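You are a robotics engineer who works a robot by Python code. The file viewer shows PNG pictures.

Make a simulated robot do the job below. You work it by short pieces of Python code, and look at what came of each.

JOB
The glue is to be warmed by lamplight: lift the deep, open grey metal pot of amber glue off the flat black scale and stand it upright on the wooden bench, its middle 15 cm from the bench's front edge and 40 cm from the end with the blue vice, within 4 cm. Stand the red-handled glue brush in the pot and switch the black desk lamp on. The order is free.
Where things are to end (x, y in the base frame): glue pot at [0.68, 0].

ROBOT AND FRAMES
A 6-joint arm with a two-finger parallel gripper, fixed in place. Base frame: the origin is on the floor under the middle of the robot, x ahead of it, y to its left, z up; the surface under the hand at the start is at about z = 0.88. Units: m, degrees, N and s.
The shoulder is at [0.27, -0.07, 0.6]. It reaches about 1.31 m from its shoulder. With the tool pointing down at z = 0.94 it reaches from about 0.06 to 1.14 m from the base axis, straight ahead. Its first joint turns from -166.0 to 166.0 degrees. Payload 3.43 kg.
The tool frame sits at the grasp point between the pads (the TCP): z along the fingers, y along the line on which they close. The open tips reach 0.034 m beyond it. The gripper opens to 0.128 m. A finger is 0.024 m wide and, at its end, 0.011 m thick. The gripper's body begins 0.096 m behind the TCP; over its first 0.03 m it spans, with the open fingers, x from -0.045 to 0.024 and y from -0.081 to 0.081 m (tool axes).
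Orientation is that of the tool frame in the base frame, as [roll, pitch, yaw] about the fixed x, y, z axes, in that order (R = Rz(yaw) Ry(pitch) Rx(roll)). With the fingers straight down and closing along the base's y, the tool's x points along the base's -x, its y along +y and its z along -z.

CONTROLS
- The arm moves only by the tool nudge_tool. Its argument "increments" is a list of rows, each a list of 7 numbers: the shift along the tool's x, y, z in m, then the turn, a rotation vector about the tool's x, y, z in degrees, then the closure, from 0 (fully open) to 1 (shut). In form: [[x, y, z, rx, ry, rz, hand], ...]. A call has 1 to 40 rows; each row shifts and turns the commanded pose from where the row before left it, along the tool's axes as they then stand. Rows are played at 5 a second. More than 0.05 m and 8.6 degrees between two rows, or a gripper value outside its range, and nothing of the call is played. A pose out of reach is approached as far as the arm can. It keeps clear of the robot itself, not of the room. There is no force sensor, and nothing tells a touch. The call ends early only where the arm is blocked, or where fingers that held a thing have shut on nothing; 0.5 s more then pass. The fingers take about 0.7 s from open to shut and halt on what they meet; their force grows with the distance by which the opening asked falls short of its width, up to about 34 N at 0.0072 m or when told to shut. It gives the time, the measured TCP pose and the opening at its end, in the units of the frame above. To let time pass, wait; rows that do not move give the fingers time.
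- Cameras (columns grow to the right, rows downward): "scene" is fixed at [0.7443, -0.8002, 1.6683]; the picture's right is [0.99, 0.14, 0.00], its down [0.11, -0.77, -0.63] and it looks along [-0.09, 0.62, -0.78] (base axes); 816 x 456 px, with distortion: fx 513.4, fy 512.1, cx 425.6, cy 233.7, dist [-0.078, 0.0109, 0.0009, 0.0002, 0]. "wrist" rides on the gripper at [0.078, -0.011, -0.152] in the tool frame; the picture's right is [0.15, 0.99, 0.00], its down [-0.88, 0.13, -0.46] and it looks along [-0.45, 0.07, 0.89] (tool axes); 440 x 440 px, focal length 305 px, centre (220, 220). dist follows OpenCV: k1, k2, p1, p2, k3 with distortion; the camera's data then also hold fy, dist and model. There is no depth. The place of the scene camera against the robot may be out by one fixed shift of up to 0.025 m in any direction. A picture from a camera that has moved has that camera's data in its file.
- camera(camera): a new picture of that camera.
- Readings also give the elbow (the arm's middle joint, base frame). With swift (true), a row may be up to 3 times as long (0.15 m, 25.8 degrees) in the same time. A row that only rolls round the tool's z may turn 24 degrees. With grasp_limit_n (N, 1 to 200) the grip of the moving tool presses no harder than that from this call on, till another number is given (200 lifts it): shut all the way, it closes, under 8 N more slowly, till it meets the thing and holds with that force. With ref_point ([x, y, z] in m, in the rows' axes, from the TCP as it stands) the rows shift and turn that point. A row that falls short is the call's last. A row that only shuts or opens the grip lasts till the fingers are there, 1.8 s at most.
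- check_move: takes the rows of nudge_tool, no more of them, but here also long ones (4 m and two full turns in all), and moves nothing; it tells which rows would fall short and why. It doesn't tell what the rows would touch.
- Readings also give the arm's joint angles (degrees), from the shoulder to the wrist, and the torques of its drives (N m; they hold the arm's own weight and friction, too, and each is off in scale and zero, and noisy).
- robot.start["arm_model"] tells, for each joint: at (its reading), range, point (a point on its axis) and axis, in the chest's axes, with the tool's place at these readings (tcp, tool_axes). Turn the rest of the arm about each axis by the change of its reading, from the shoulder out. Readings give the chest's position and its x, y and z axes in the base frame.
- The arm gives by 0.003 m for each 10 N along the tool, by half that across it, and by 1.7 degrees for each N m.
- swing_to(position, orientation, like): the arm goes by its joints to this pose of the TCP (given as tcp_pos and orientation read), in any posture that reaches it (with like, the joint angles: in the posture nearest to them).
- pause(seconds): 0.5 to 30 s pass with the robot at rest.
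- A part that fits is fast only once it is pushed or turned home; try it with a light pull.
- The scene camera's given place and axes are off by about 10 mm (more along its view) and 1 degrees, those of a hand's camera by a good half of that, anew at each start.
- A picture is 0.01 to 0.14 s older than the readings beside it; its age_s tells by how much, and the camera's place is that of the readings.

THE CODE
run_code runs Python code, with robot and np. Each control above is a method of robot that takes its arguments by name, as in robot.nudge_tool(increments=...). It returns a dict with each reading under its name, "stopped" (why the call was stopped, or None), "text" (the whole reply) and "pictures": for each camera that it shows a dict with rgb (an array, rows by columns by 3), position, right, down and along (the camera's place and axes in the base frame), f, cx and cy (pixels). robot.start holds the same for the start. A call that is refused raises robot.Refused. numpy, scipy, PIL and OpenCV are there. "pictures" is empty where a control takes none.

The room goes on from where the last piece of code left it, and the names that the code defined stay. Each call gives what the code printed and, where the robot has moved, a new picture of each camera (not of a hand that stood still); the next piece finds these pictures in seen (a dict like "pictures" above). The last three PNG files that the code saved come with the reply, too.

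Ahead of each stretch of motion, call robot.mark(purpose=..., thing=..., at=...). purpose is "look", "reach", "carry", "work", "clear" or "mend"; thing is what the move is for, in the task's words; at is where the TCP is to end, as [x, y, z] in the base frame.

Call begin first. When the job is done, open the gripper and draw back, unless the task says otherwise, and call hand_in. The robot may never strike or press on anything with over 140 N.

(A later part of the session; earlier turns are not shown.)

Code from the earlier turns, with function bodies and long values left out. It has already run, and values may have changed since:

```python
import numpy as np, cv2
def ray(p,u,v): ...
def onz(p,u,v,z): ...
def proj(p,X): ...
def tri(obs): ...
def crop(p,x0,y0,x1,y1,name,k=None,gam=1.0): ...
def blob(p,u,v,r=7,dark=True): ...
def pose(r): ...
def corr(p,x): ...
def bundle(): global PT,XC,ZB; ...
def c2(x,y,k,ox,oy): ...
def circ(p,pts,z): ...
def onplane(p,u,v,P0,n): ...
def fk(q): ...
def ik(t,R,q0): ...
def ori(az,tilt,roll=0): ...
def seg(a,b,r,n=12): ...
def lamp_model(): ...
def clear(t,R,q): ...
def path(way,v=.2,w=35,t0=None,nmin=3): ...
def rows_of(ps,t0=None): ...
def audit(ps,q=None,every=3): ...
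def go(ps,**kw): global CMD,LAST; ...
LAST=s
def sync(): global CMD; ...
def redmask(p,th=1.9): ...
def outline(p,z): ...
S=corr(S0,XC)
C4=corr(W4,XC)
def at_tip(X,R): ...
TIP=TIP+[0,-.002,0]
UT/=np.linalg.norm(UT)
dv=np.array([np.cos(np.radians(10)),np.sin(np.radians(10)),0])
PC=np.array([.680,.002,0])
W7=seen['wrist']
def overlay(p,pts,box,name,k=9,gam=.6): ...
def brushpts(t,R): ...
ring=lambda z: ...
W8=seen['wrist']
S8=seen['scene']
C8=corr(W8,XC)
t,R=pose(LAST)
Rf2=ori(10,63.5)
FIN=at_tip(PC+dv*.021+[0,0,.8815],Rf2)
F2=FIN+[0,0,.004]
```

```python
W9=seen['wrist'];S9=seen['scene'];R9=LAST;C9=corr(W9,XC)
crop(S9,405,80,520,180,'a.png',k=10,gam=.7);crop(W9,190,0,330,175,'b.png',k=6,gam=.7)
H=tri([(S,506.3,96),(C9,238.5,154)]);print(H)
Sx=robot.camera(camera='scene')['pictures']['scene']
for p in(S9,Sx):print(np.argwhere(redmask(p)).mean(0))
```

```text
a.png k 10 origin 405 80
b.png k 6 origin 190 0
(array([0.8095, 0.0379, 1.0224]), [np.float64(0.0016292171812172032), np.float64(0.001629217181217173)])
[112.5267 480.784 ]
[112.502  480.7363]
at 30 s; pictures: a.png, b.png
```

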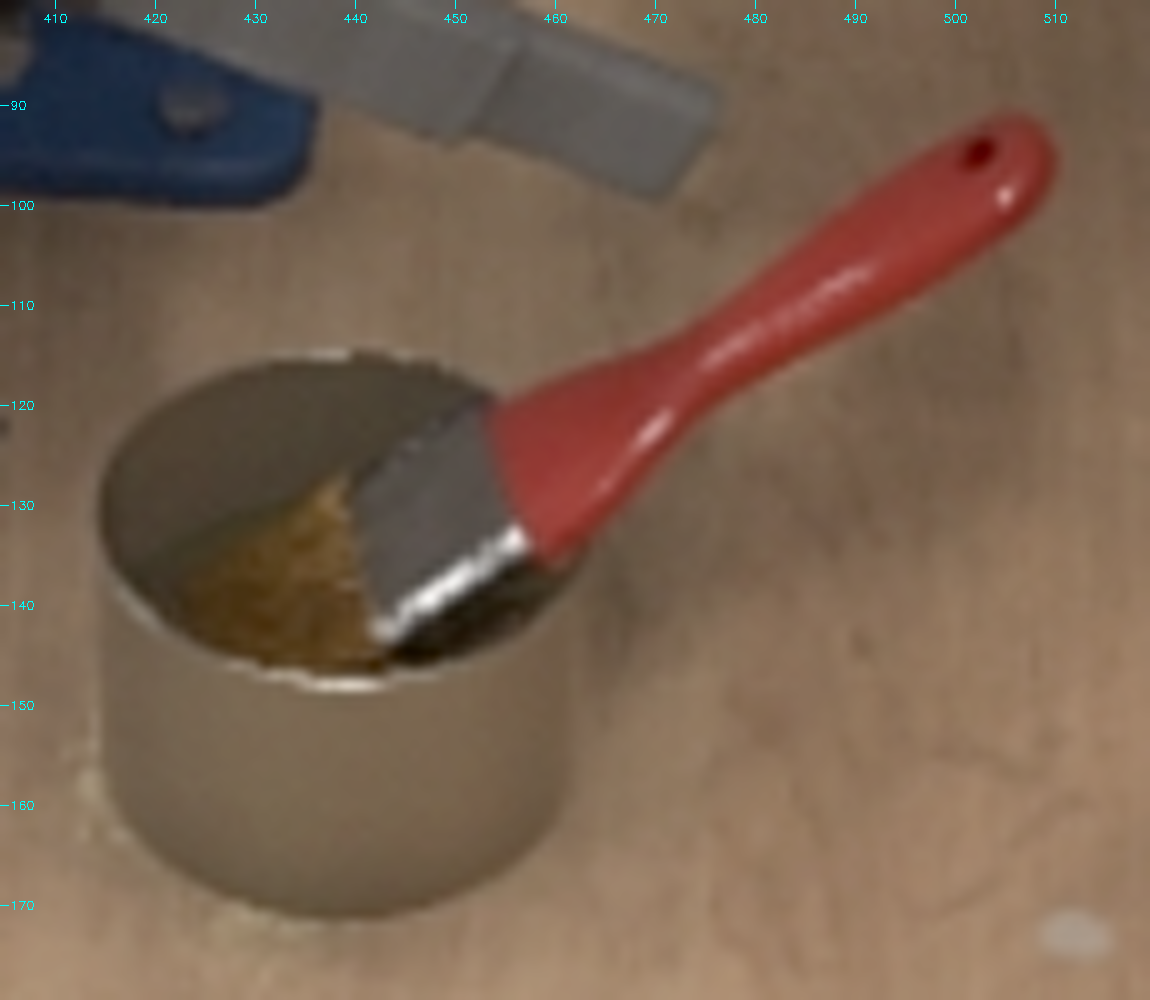

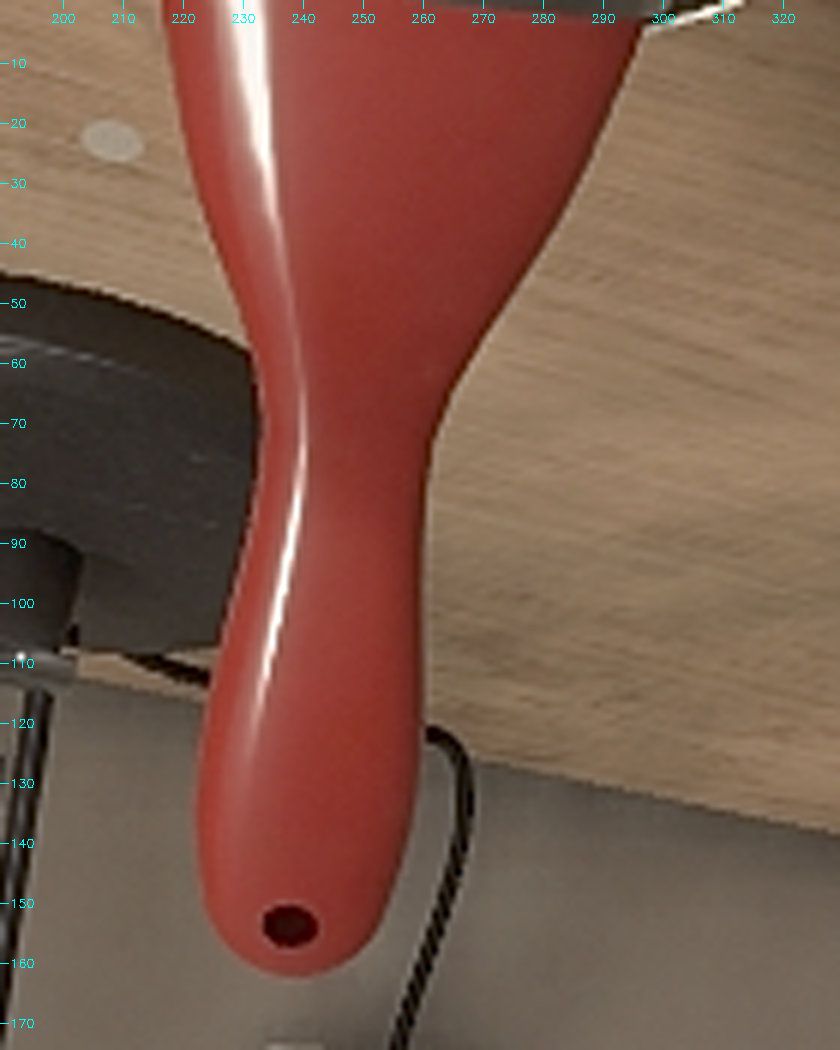

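```python
print('hole',tri([(S,502.5,94.7),(C9,238,153.8)]))
crop(W9,130,35,220,120,'b.png',gam=.45,k=12)
B,e=tri([(S,576.8,171.8),(C4,179.5,273.3),(C8,162.7,68)]);print(B,e,proj(C9,B))
Ld,e=tri([(S,573,167.3),(C4,189,271.2),(C8,174.8,65.7)]);print(Ld,e,proj(C9,Ld))
for p,uv in[(S,(576.8,171.8)),(C4,(179.5,273.3)),(C8,(162.7,68))]:print(onz(p,*uv,B[2]))
# obstacles: lamp (located), brush and pot
L=[];c=np.array([.775,.005,1.208]);ax=np.array([.38,0,.925]);e1=np.array([.925,0,-.38]);e2=np.array([0,1,0])
for h,r_ in((0,.068),(.025,.068),(.07,.045),(.13,.03)):
    for a in np.linspace(0,2*np.pi,24):L.append((c+ax*h+r_*(e1*np.cos(a)+e2*np.sin(a)),0))
L+=seg([1.046,.01,1.153],c+ax*.12,.016,25)+seg([.997,.01,.93],[1.046,.01,1.153],.016,25)+seg([.997,.01,.905],[.997,.01,.93],.017,3)
L+=seg([.70,.008,.94],[.818,.042,1.03],.02,12)+[(x,0) for x in ring(.948)]
LP,LR=np.array([l[0] for l in L]),np.array([l[1] for l in L])
overlay(W7,LP[:48],(100,150,320,330),'a.png',k=5)
sync()
for az,ti,ro in[(45,35,0),(50,40,0),(60,40,0),(45,45,0),(70,35,0)]:
    R=ori(az,ti,ro);t=B-R[:,2]*.034+[0,0,.03];qq=ik(t,R,[10,9,0,89,35,73,-78]);print(az,ti,ro,qq.round(0),clear(t,R,qq))
```

```text
hole (array([0.8016, 0.0359, 1.025 ]), [np.float64(0.0005326085216230452), np.float64(0.0005326085216235051)])
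b.png k 12 origin 130 35
[ 0.9711 -0.0379  0.9027] [np.float64(0.0011268654776790447), np.float64(0.0013900024798631032), np.float64(0.0025056116532996076)] [[160.9614  76.5342]]
[ 0.9648 -0.0225  0.8993] [np.float64(0.0008257674575855001), np.float64(0.0012079722364977787), np.float64(0.0020323232029708935)] [[173.0212  74.6549]]
[ 0.9706 -0.0395  0.9027]
[ 0.9679 -0.0384  0.9027]
[ 0.9766 -0.0366  0.9027]
a.png k 5 origin 100 150
45 35 0 [  8.   6.   0.  90.  30.  65. -61.] {'fore': np.float64(0.031), 'wrist': np.float64(0.055), 'body': np.float64(0.061), 'cam': np.float64(0.167)}
50 40 0 [ 11.   6.   0.  91.  38.  66. -71.] {'fore': np.float64(0.054), 'wrist': np.float64(0.08), 'body': np.float64(0.07), 'cam': np.float64(0.187)}
60 40 0 [ 12.   9.   0.  87.  40.  74. -80.] {'fore': np.float64(0.063), 'wrist': np.float64(0.105), 'body': np.float64(0.08), 'cam': np.float64(0.21)}
45 45 0 [ 11.   4.   0.  96.  43.  60. -72.] {'fore': np.float64(0.066), 'wrist': np.float64(0.082), 'body': np.float64(0.064), 'cam': np.float64(0.175)}
70 35 0 [ 11.  12.   0.  81.  35.  82. -84.] {'fore': np.float64(0.051), 'wrist': np.float64(0.105), 'body': np.float64(0.077), 'cam': np.float64(0.2)}
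at 30 s; pictures: b.png, a.png
```

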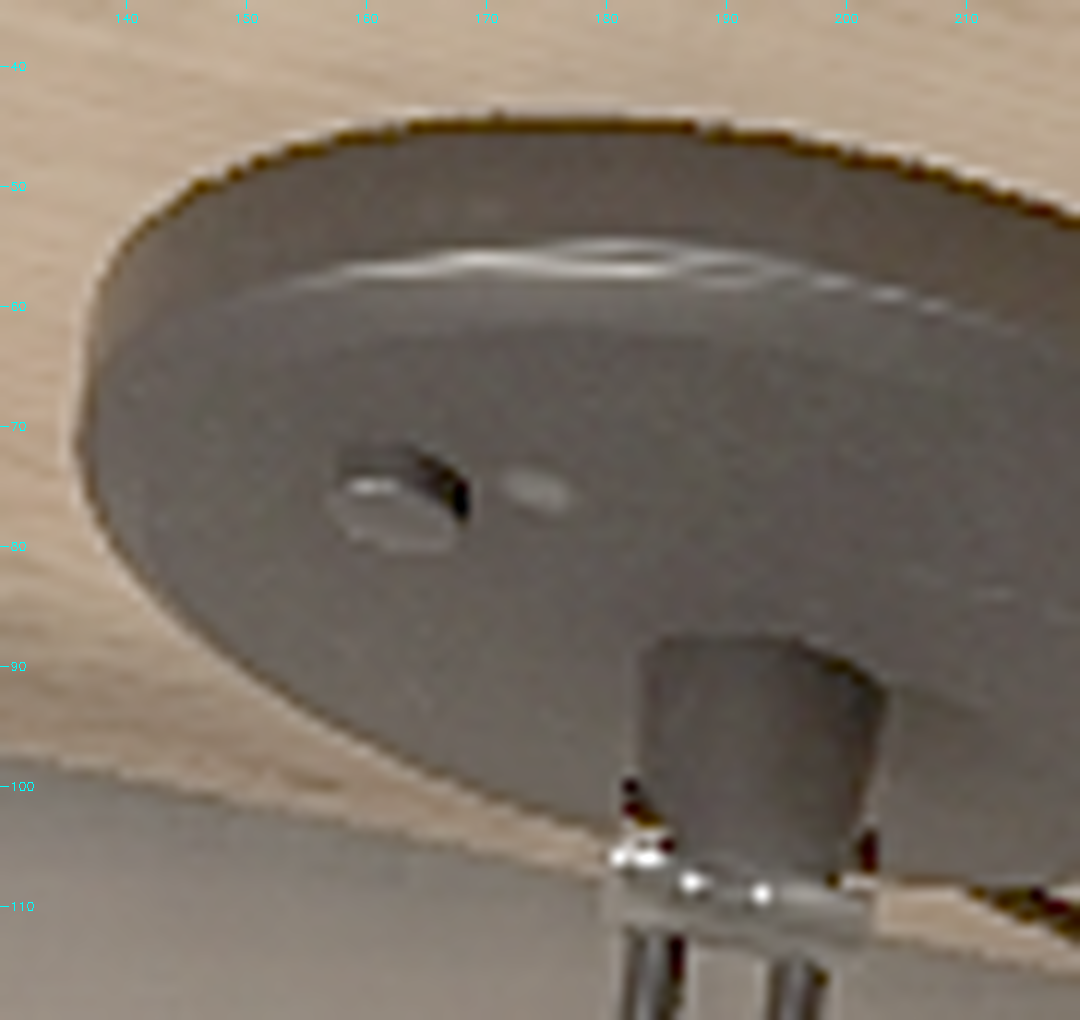

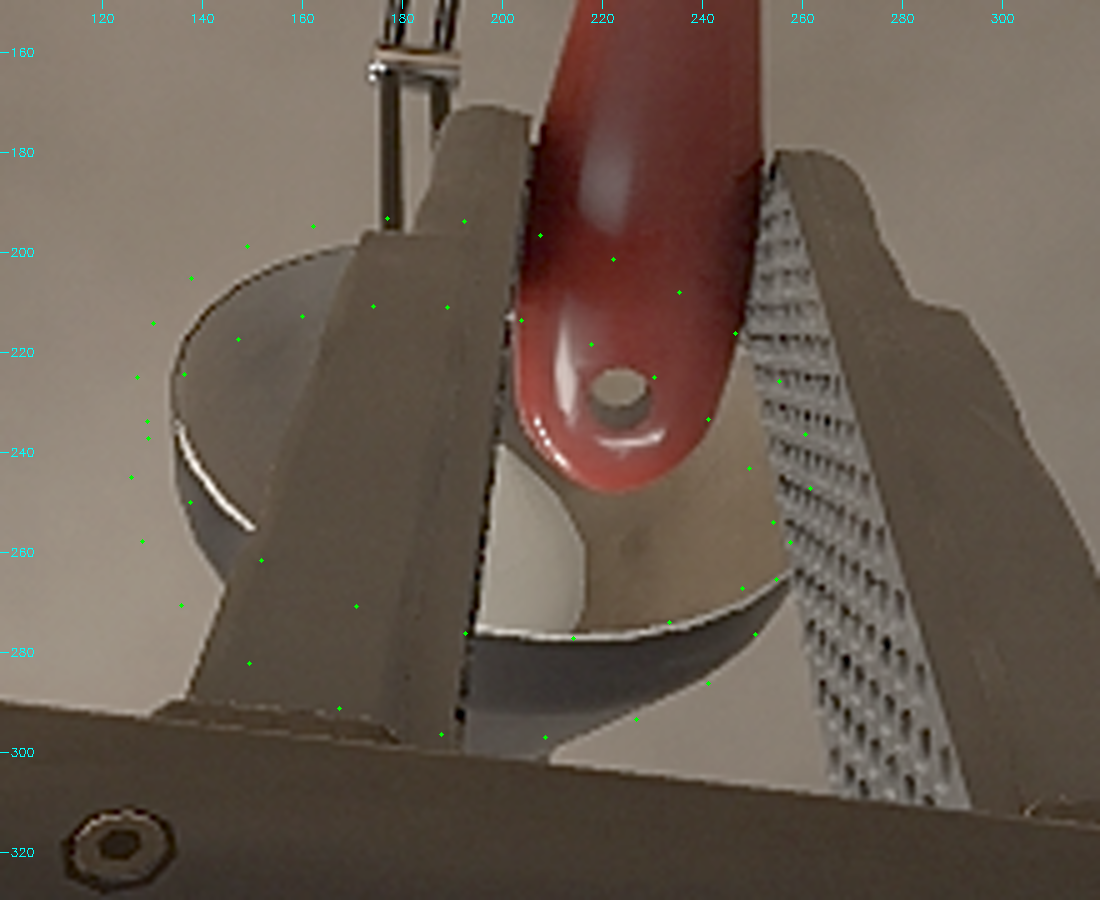

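```python
Rl=ori(56,40);E=np.array([.012,0,.034])
PRE=B+[-.004,-.006,.022]-Rl@E
ps=path([([.735,-.085,1.07],ori(19,59),.75),([.865,-.115,1.005],ori(43,47),1),(PRE,Rl,1)],v=.18,w=35)
audit(ps,every=1);print(robot.check_move(increments=rows_of(ps))['text'])
```

```text
0 [0.709 0.004 1.082] [ -9. -32. 117.   3.  31.  -3.] {'fore': 0.175, 'wrist': 0.106, 'body': 0.087, 'cam': 0.14}
1 [ 0.711 -0.017  1.081] [ -2. -31. 117.  15.  33. -17.] {'fore': 0.176, 'wrist': 0.106, 'body': 0.087, 'cam': 0.144}
2 [ 0.717 -0.047  1.078] [  7. -30. 116.  31.  39. -35.] {'fore': 0.176, 'wrist': 0.108, 'body': 0.088, 'cam': 0.153}
3 [ 0.728 -0.077  1.073] [ 16. -27. 115.  41.  46. -49.] {'fore': 0.176, 'wrist': 0.11, 'body': 0.088, 'cam': 0.164}
4 [ 0.744 -0.091  1.066] [ 20. -24. 113.  45.  51. -57.] {'fore': 0.169, 'wrist': 0.107, 'body': 0.086, 'cam': 0.169}
5 [ 0.77  -0.101  1.053] [ 21. -20. 110.  47.  56. -63.] {'fore': 0.156, 'wrist': 0.1, 'body': 0.083, 'cam': 0.172}
6 [ 0.803 -0.109  1.036] [ 22. -14. 107.  47.  61. -69.] {'fore': 0.142, 'wrist': 0.095, 'body': 0.079, 'cam': 0.178}
7 [ 0.839 -0.114  1.018] [ 21.  -8. 103.  46.  65. -73.] {'fore': 0.133, 'wrist': 0.096, 'body': 0.076, 'cam': 0.189}
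8 [ 0.869 -0.115  1.003] [ 20.  -4.  99.  45.  68. -75.] {'fore': 0.126, 'wrist': 0.101, 'body': 0.076, 'cam': 0.201}
9 [ 0.897 -0.107  0.989] [ 18.   0.  96.  43.  69. -76.] {'fore': 0.112, 'wrist': 0.105, 'body': 0.076, 'cam': 0.209}
10 [ 0.924 -0.09   0.976] [ 16.   3.  93.  42.  70. -77.] {'fore': 0.092, 'wrist': 0.102, 'body': 0.077, 'cam': 0.207}
11 [ 0.944 -0.071  0.966] [ 13.   6.  91.  40.  70. -77.] {'fore': 0.073, 'wrist': 0.098, 'body': 0.079, 'cam': 0.204}
12 [ 0.956 -0.059  0.96 ] [ 12.   7.  89.  39.  70. -76.] {'fore': 0.062, 'wrist': 0.095, 'body': 0.076, 'cam': 0.202}
13 [ 0.96  -0.054  0.958] [ 11.   8.  89.  39.  70. -76.] {'fore': 0.058, 'wrist': 0.095, 'body': 0.075, 'cam': 0.2}
every row is in reach
at 30 s; pictures: scene, wrist
```

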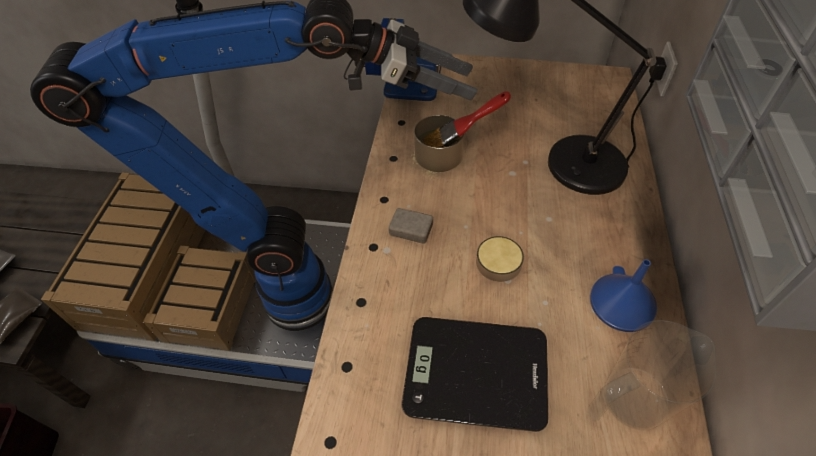

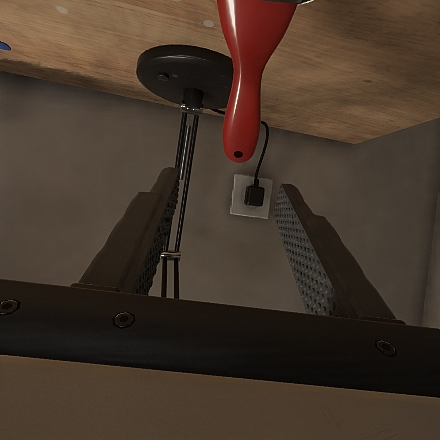

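```python
robot.mark(purpose='reach',thing='desk lamp switch',at=(B-Rl@E).tolist())
r=go(ps)
```

```text
time_s: 33.5
tcp_pos: [0.9607, -0.0567, 0.958]
orientation: [-179.5, 39.9, -123.5]
gripper_width: 0.0001
joint angles: [11.2, 7.6, 0.0, 88.4, 38.6, 70.7, -76.4]
joint torques: [1.74, -30.31, -0.04, -17.74, 0.71, -0.28, 0.16]
elbow: [0.3886, -0.0931, 1.1618]
joints allow a turn about the tool's z of: [240.0, -90.0]
chest position: [0.272, -0.0011, 0.5984]
chest axes: [[1.0, 0.0, -0.0017], [0.0, 1.0, 0.001], [0.0017, -0.001, 1.0]]
stopped None err [ 0.0007 -0.0023 -0.0004] [-0.2961 -0.2631  0.1789]
at 34 s; pictures: scene, wrist
```

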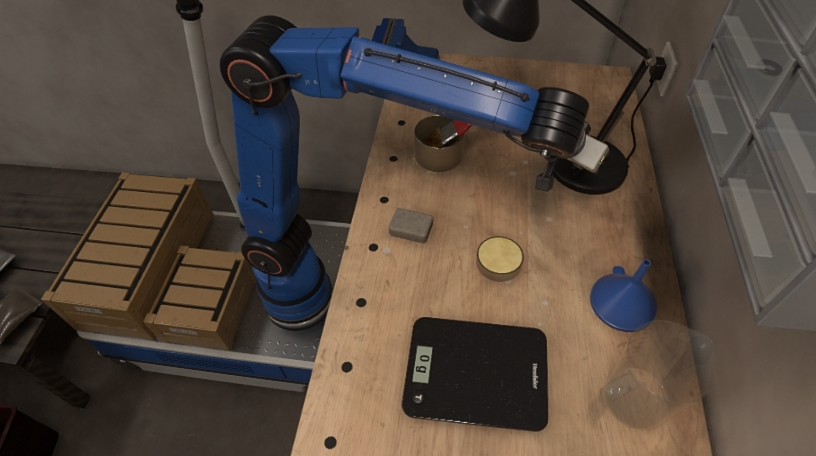

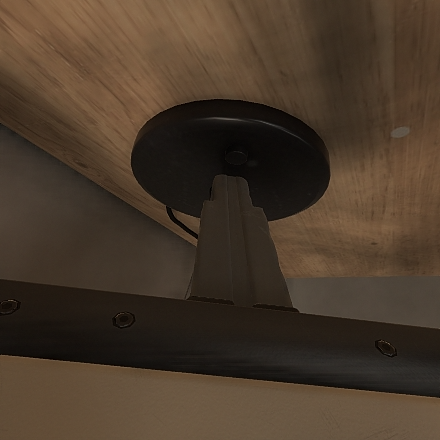

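```python
W10=seen['wrist'];S10=seen['scene'];C10=corr(W10,XC);t,R=pose(LAST)
overlay(W10,[B,Ld,t+R@E],(195,125,285,205),'a.png',k=12,gam=.45)
print(proj(C10,[B,Ld,t+R@E]))
print(tri([(S,576.8,171.8),(C4,179.5,273.3),(C8,162.7,68),(C9,162.3,77.6),(C10,236,158)]))
```

```text
a.png k 12 origin 195 125
[[234.5507 154.6651]
 [251.6694 161.0022]
 [230.7708 174.1666]]
(array([ 0.9707, -0.0372,  0.9033]), [np.float64(0.00205198142963715), np.float64(0.002164716705710888), np.float64(0.001755884176148186), np.float64(0.0012487088544047185), np.float64(0.0014741361610361662)])
at 34 s; pictures: a.png
```

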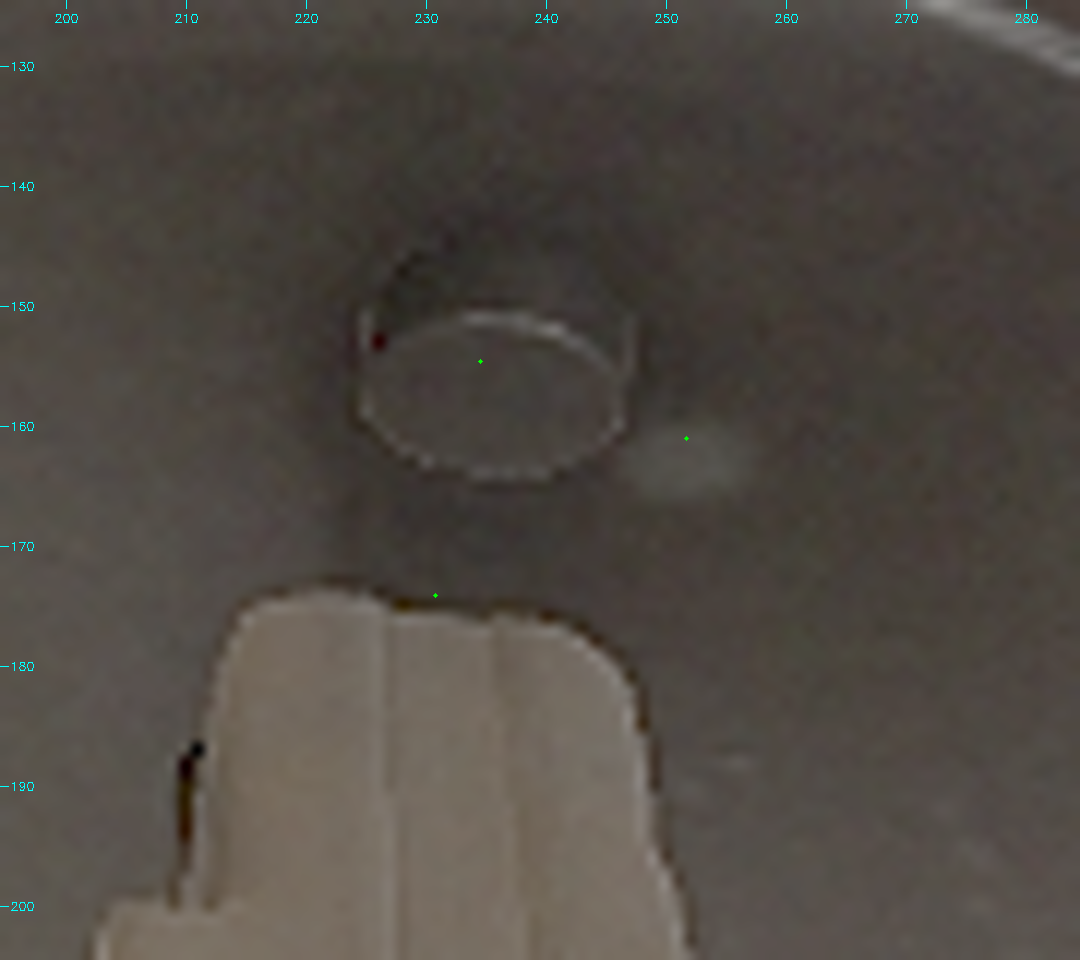

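```python
B2=onz(C10,235.5,157.3,.9037);print(B2)
sync()
PR=B2+[0,0,-.0058]-Rl@E
robot.mark(purpose='work',thing='desk lamp switch',at=PR.tolist())
r=go(path([(B2+[0,0,.006]-Rl@E,Rl,1),(PR,Rl,1)],v=.04))
```

```text
[ 0.9711 -0.0362  0.9037]
time_s: 35.1
tcp_pos: [0.9623, -0.0438, 0.9364]
orientation: [-179.9, 40.5, -123.9]
gripper_width: 0.0001
joint angles: [10.4, 7.7, 0.0, 91.3, 40.0, 67.9, -77.7]
joint torques: [2.31, -25.18, -0.14, -12.51, -0.52, 0.38, 0.13]
elbow: [0.3872, -0.0921, 1.1594]
joints allow a turn about the tool's z of: [250.0, -90.0]
chest position: [0.2719, -0.001, 0.5985]
chest axes: [[1.0, 0.0, -0.0015], [0.0, 1.0, 0.0009], [0.0015, -0.0009, 1.0]]
stopped None err [-0.0017  0.0029  0.0047] [ 0.3721 -0.3425  0.0354]
at 35 s; pictures: scene, wrist
```

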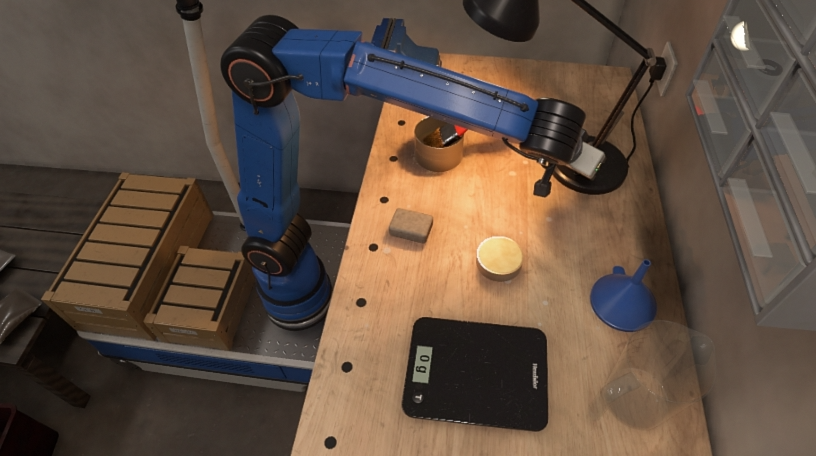

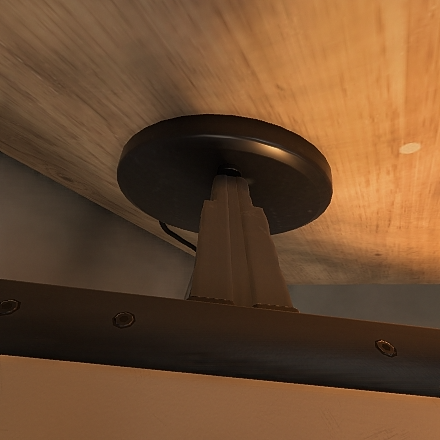

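```python
END=np.array([.895,-.15,1.085])
ps=path([(PR+[-.003,-.005,.028],Rl,1),([.93,-.10,1.015],Rl,.7),(END,ori(56,36),0)],v=.16)
q=np.array(LAST['joint angles']);m=min(min(clear(t,R,ik(t,R,q)).values()) for t,R,g in ps);print(m)
assert m>.045
robot.mark(purpose='clear',thing='desk lamp switch',at=END.tolist())
r=go(ps)
```

```text
0.057
time_s: 37.5
tcp_pos: [0.8933, -0.1487, 1.0859]
orientation: [179.7, 36.4, -124.4]
gripper_width: 0.1282
joint angles: [20.5, 5.6, 0.0, 74.7, 35.2, 89.7, -73.2]
joint torques: [1.67, -26.77, -0.09, -16.68, 0.8, -0.29, 0.09]
elbow: [0.3647, -0.1037, 1.1671]
joints allow a turn about the tool's z of: [240.0, -100.0]
chest position: [0.272, -0.0012, 0.5985]
chest axes: [[1.0, 0.0, -0.0016], [0.0, 1.0, 0.0012], [0.0016, -0.0012, 1.0]]
stopped None err [-0.0017  0.0013  0.0009] [ 0.4669 -0.0246 -0.2228]
at 38 s; pictures: scene, wrist
```

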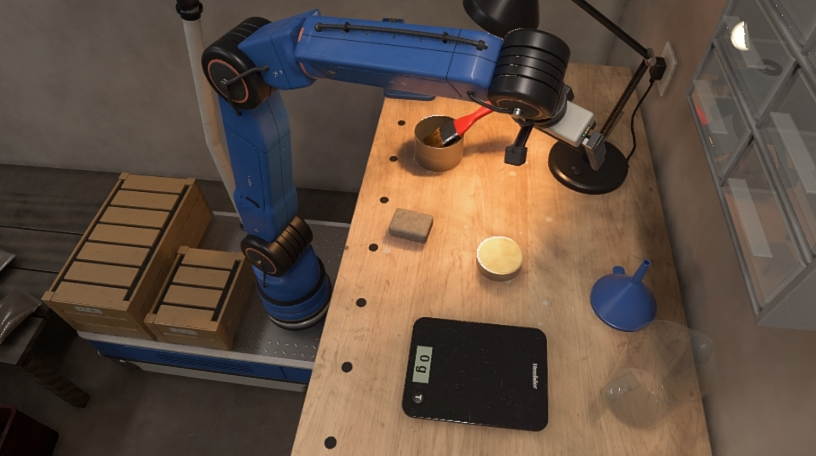

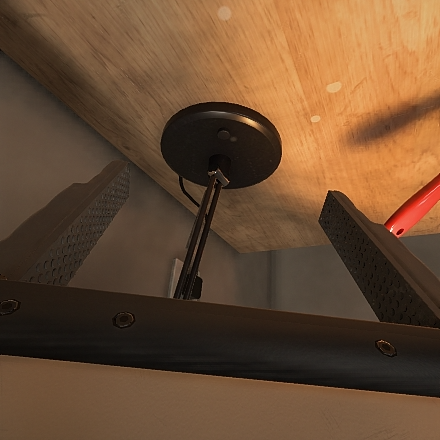

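```python
overlay(seen['scene'],ring(.9475)+ring(.8785),(405,80,520,180),'a.png',k=10,gam=.8)
print(proj(corr(seen['wrist'],XC),[.8016,.0359,1.025]))
```

```text
a.png k 10 origin 405 80
[[400.4513 231.5572]]
at 38 s; pictures: a.png
```

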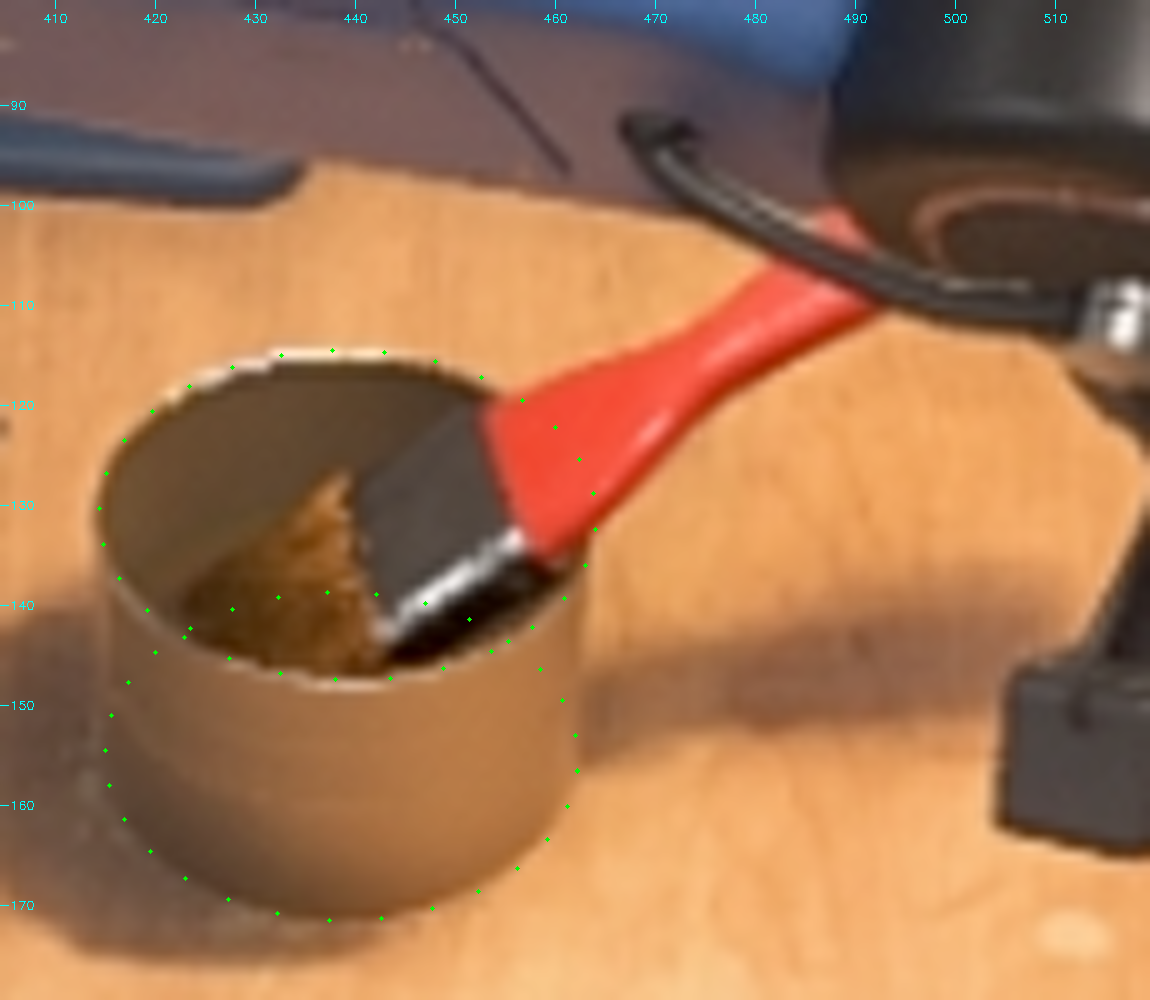

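Request:
hand_in()

```text
Handed in.
```

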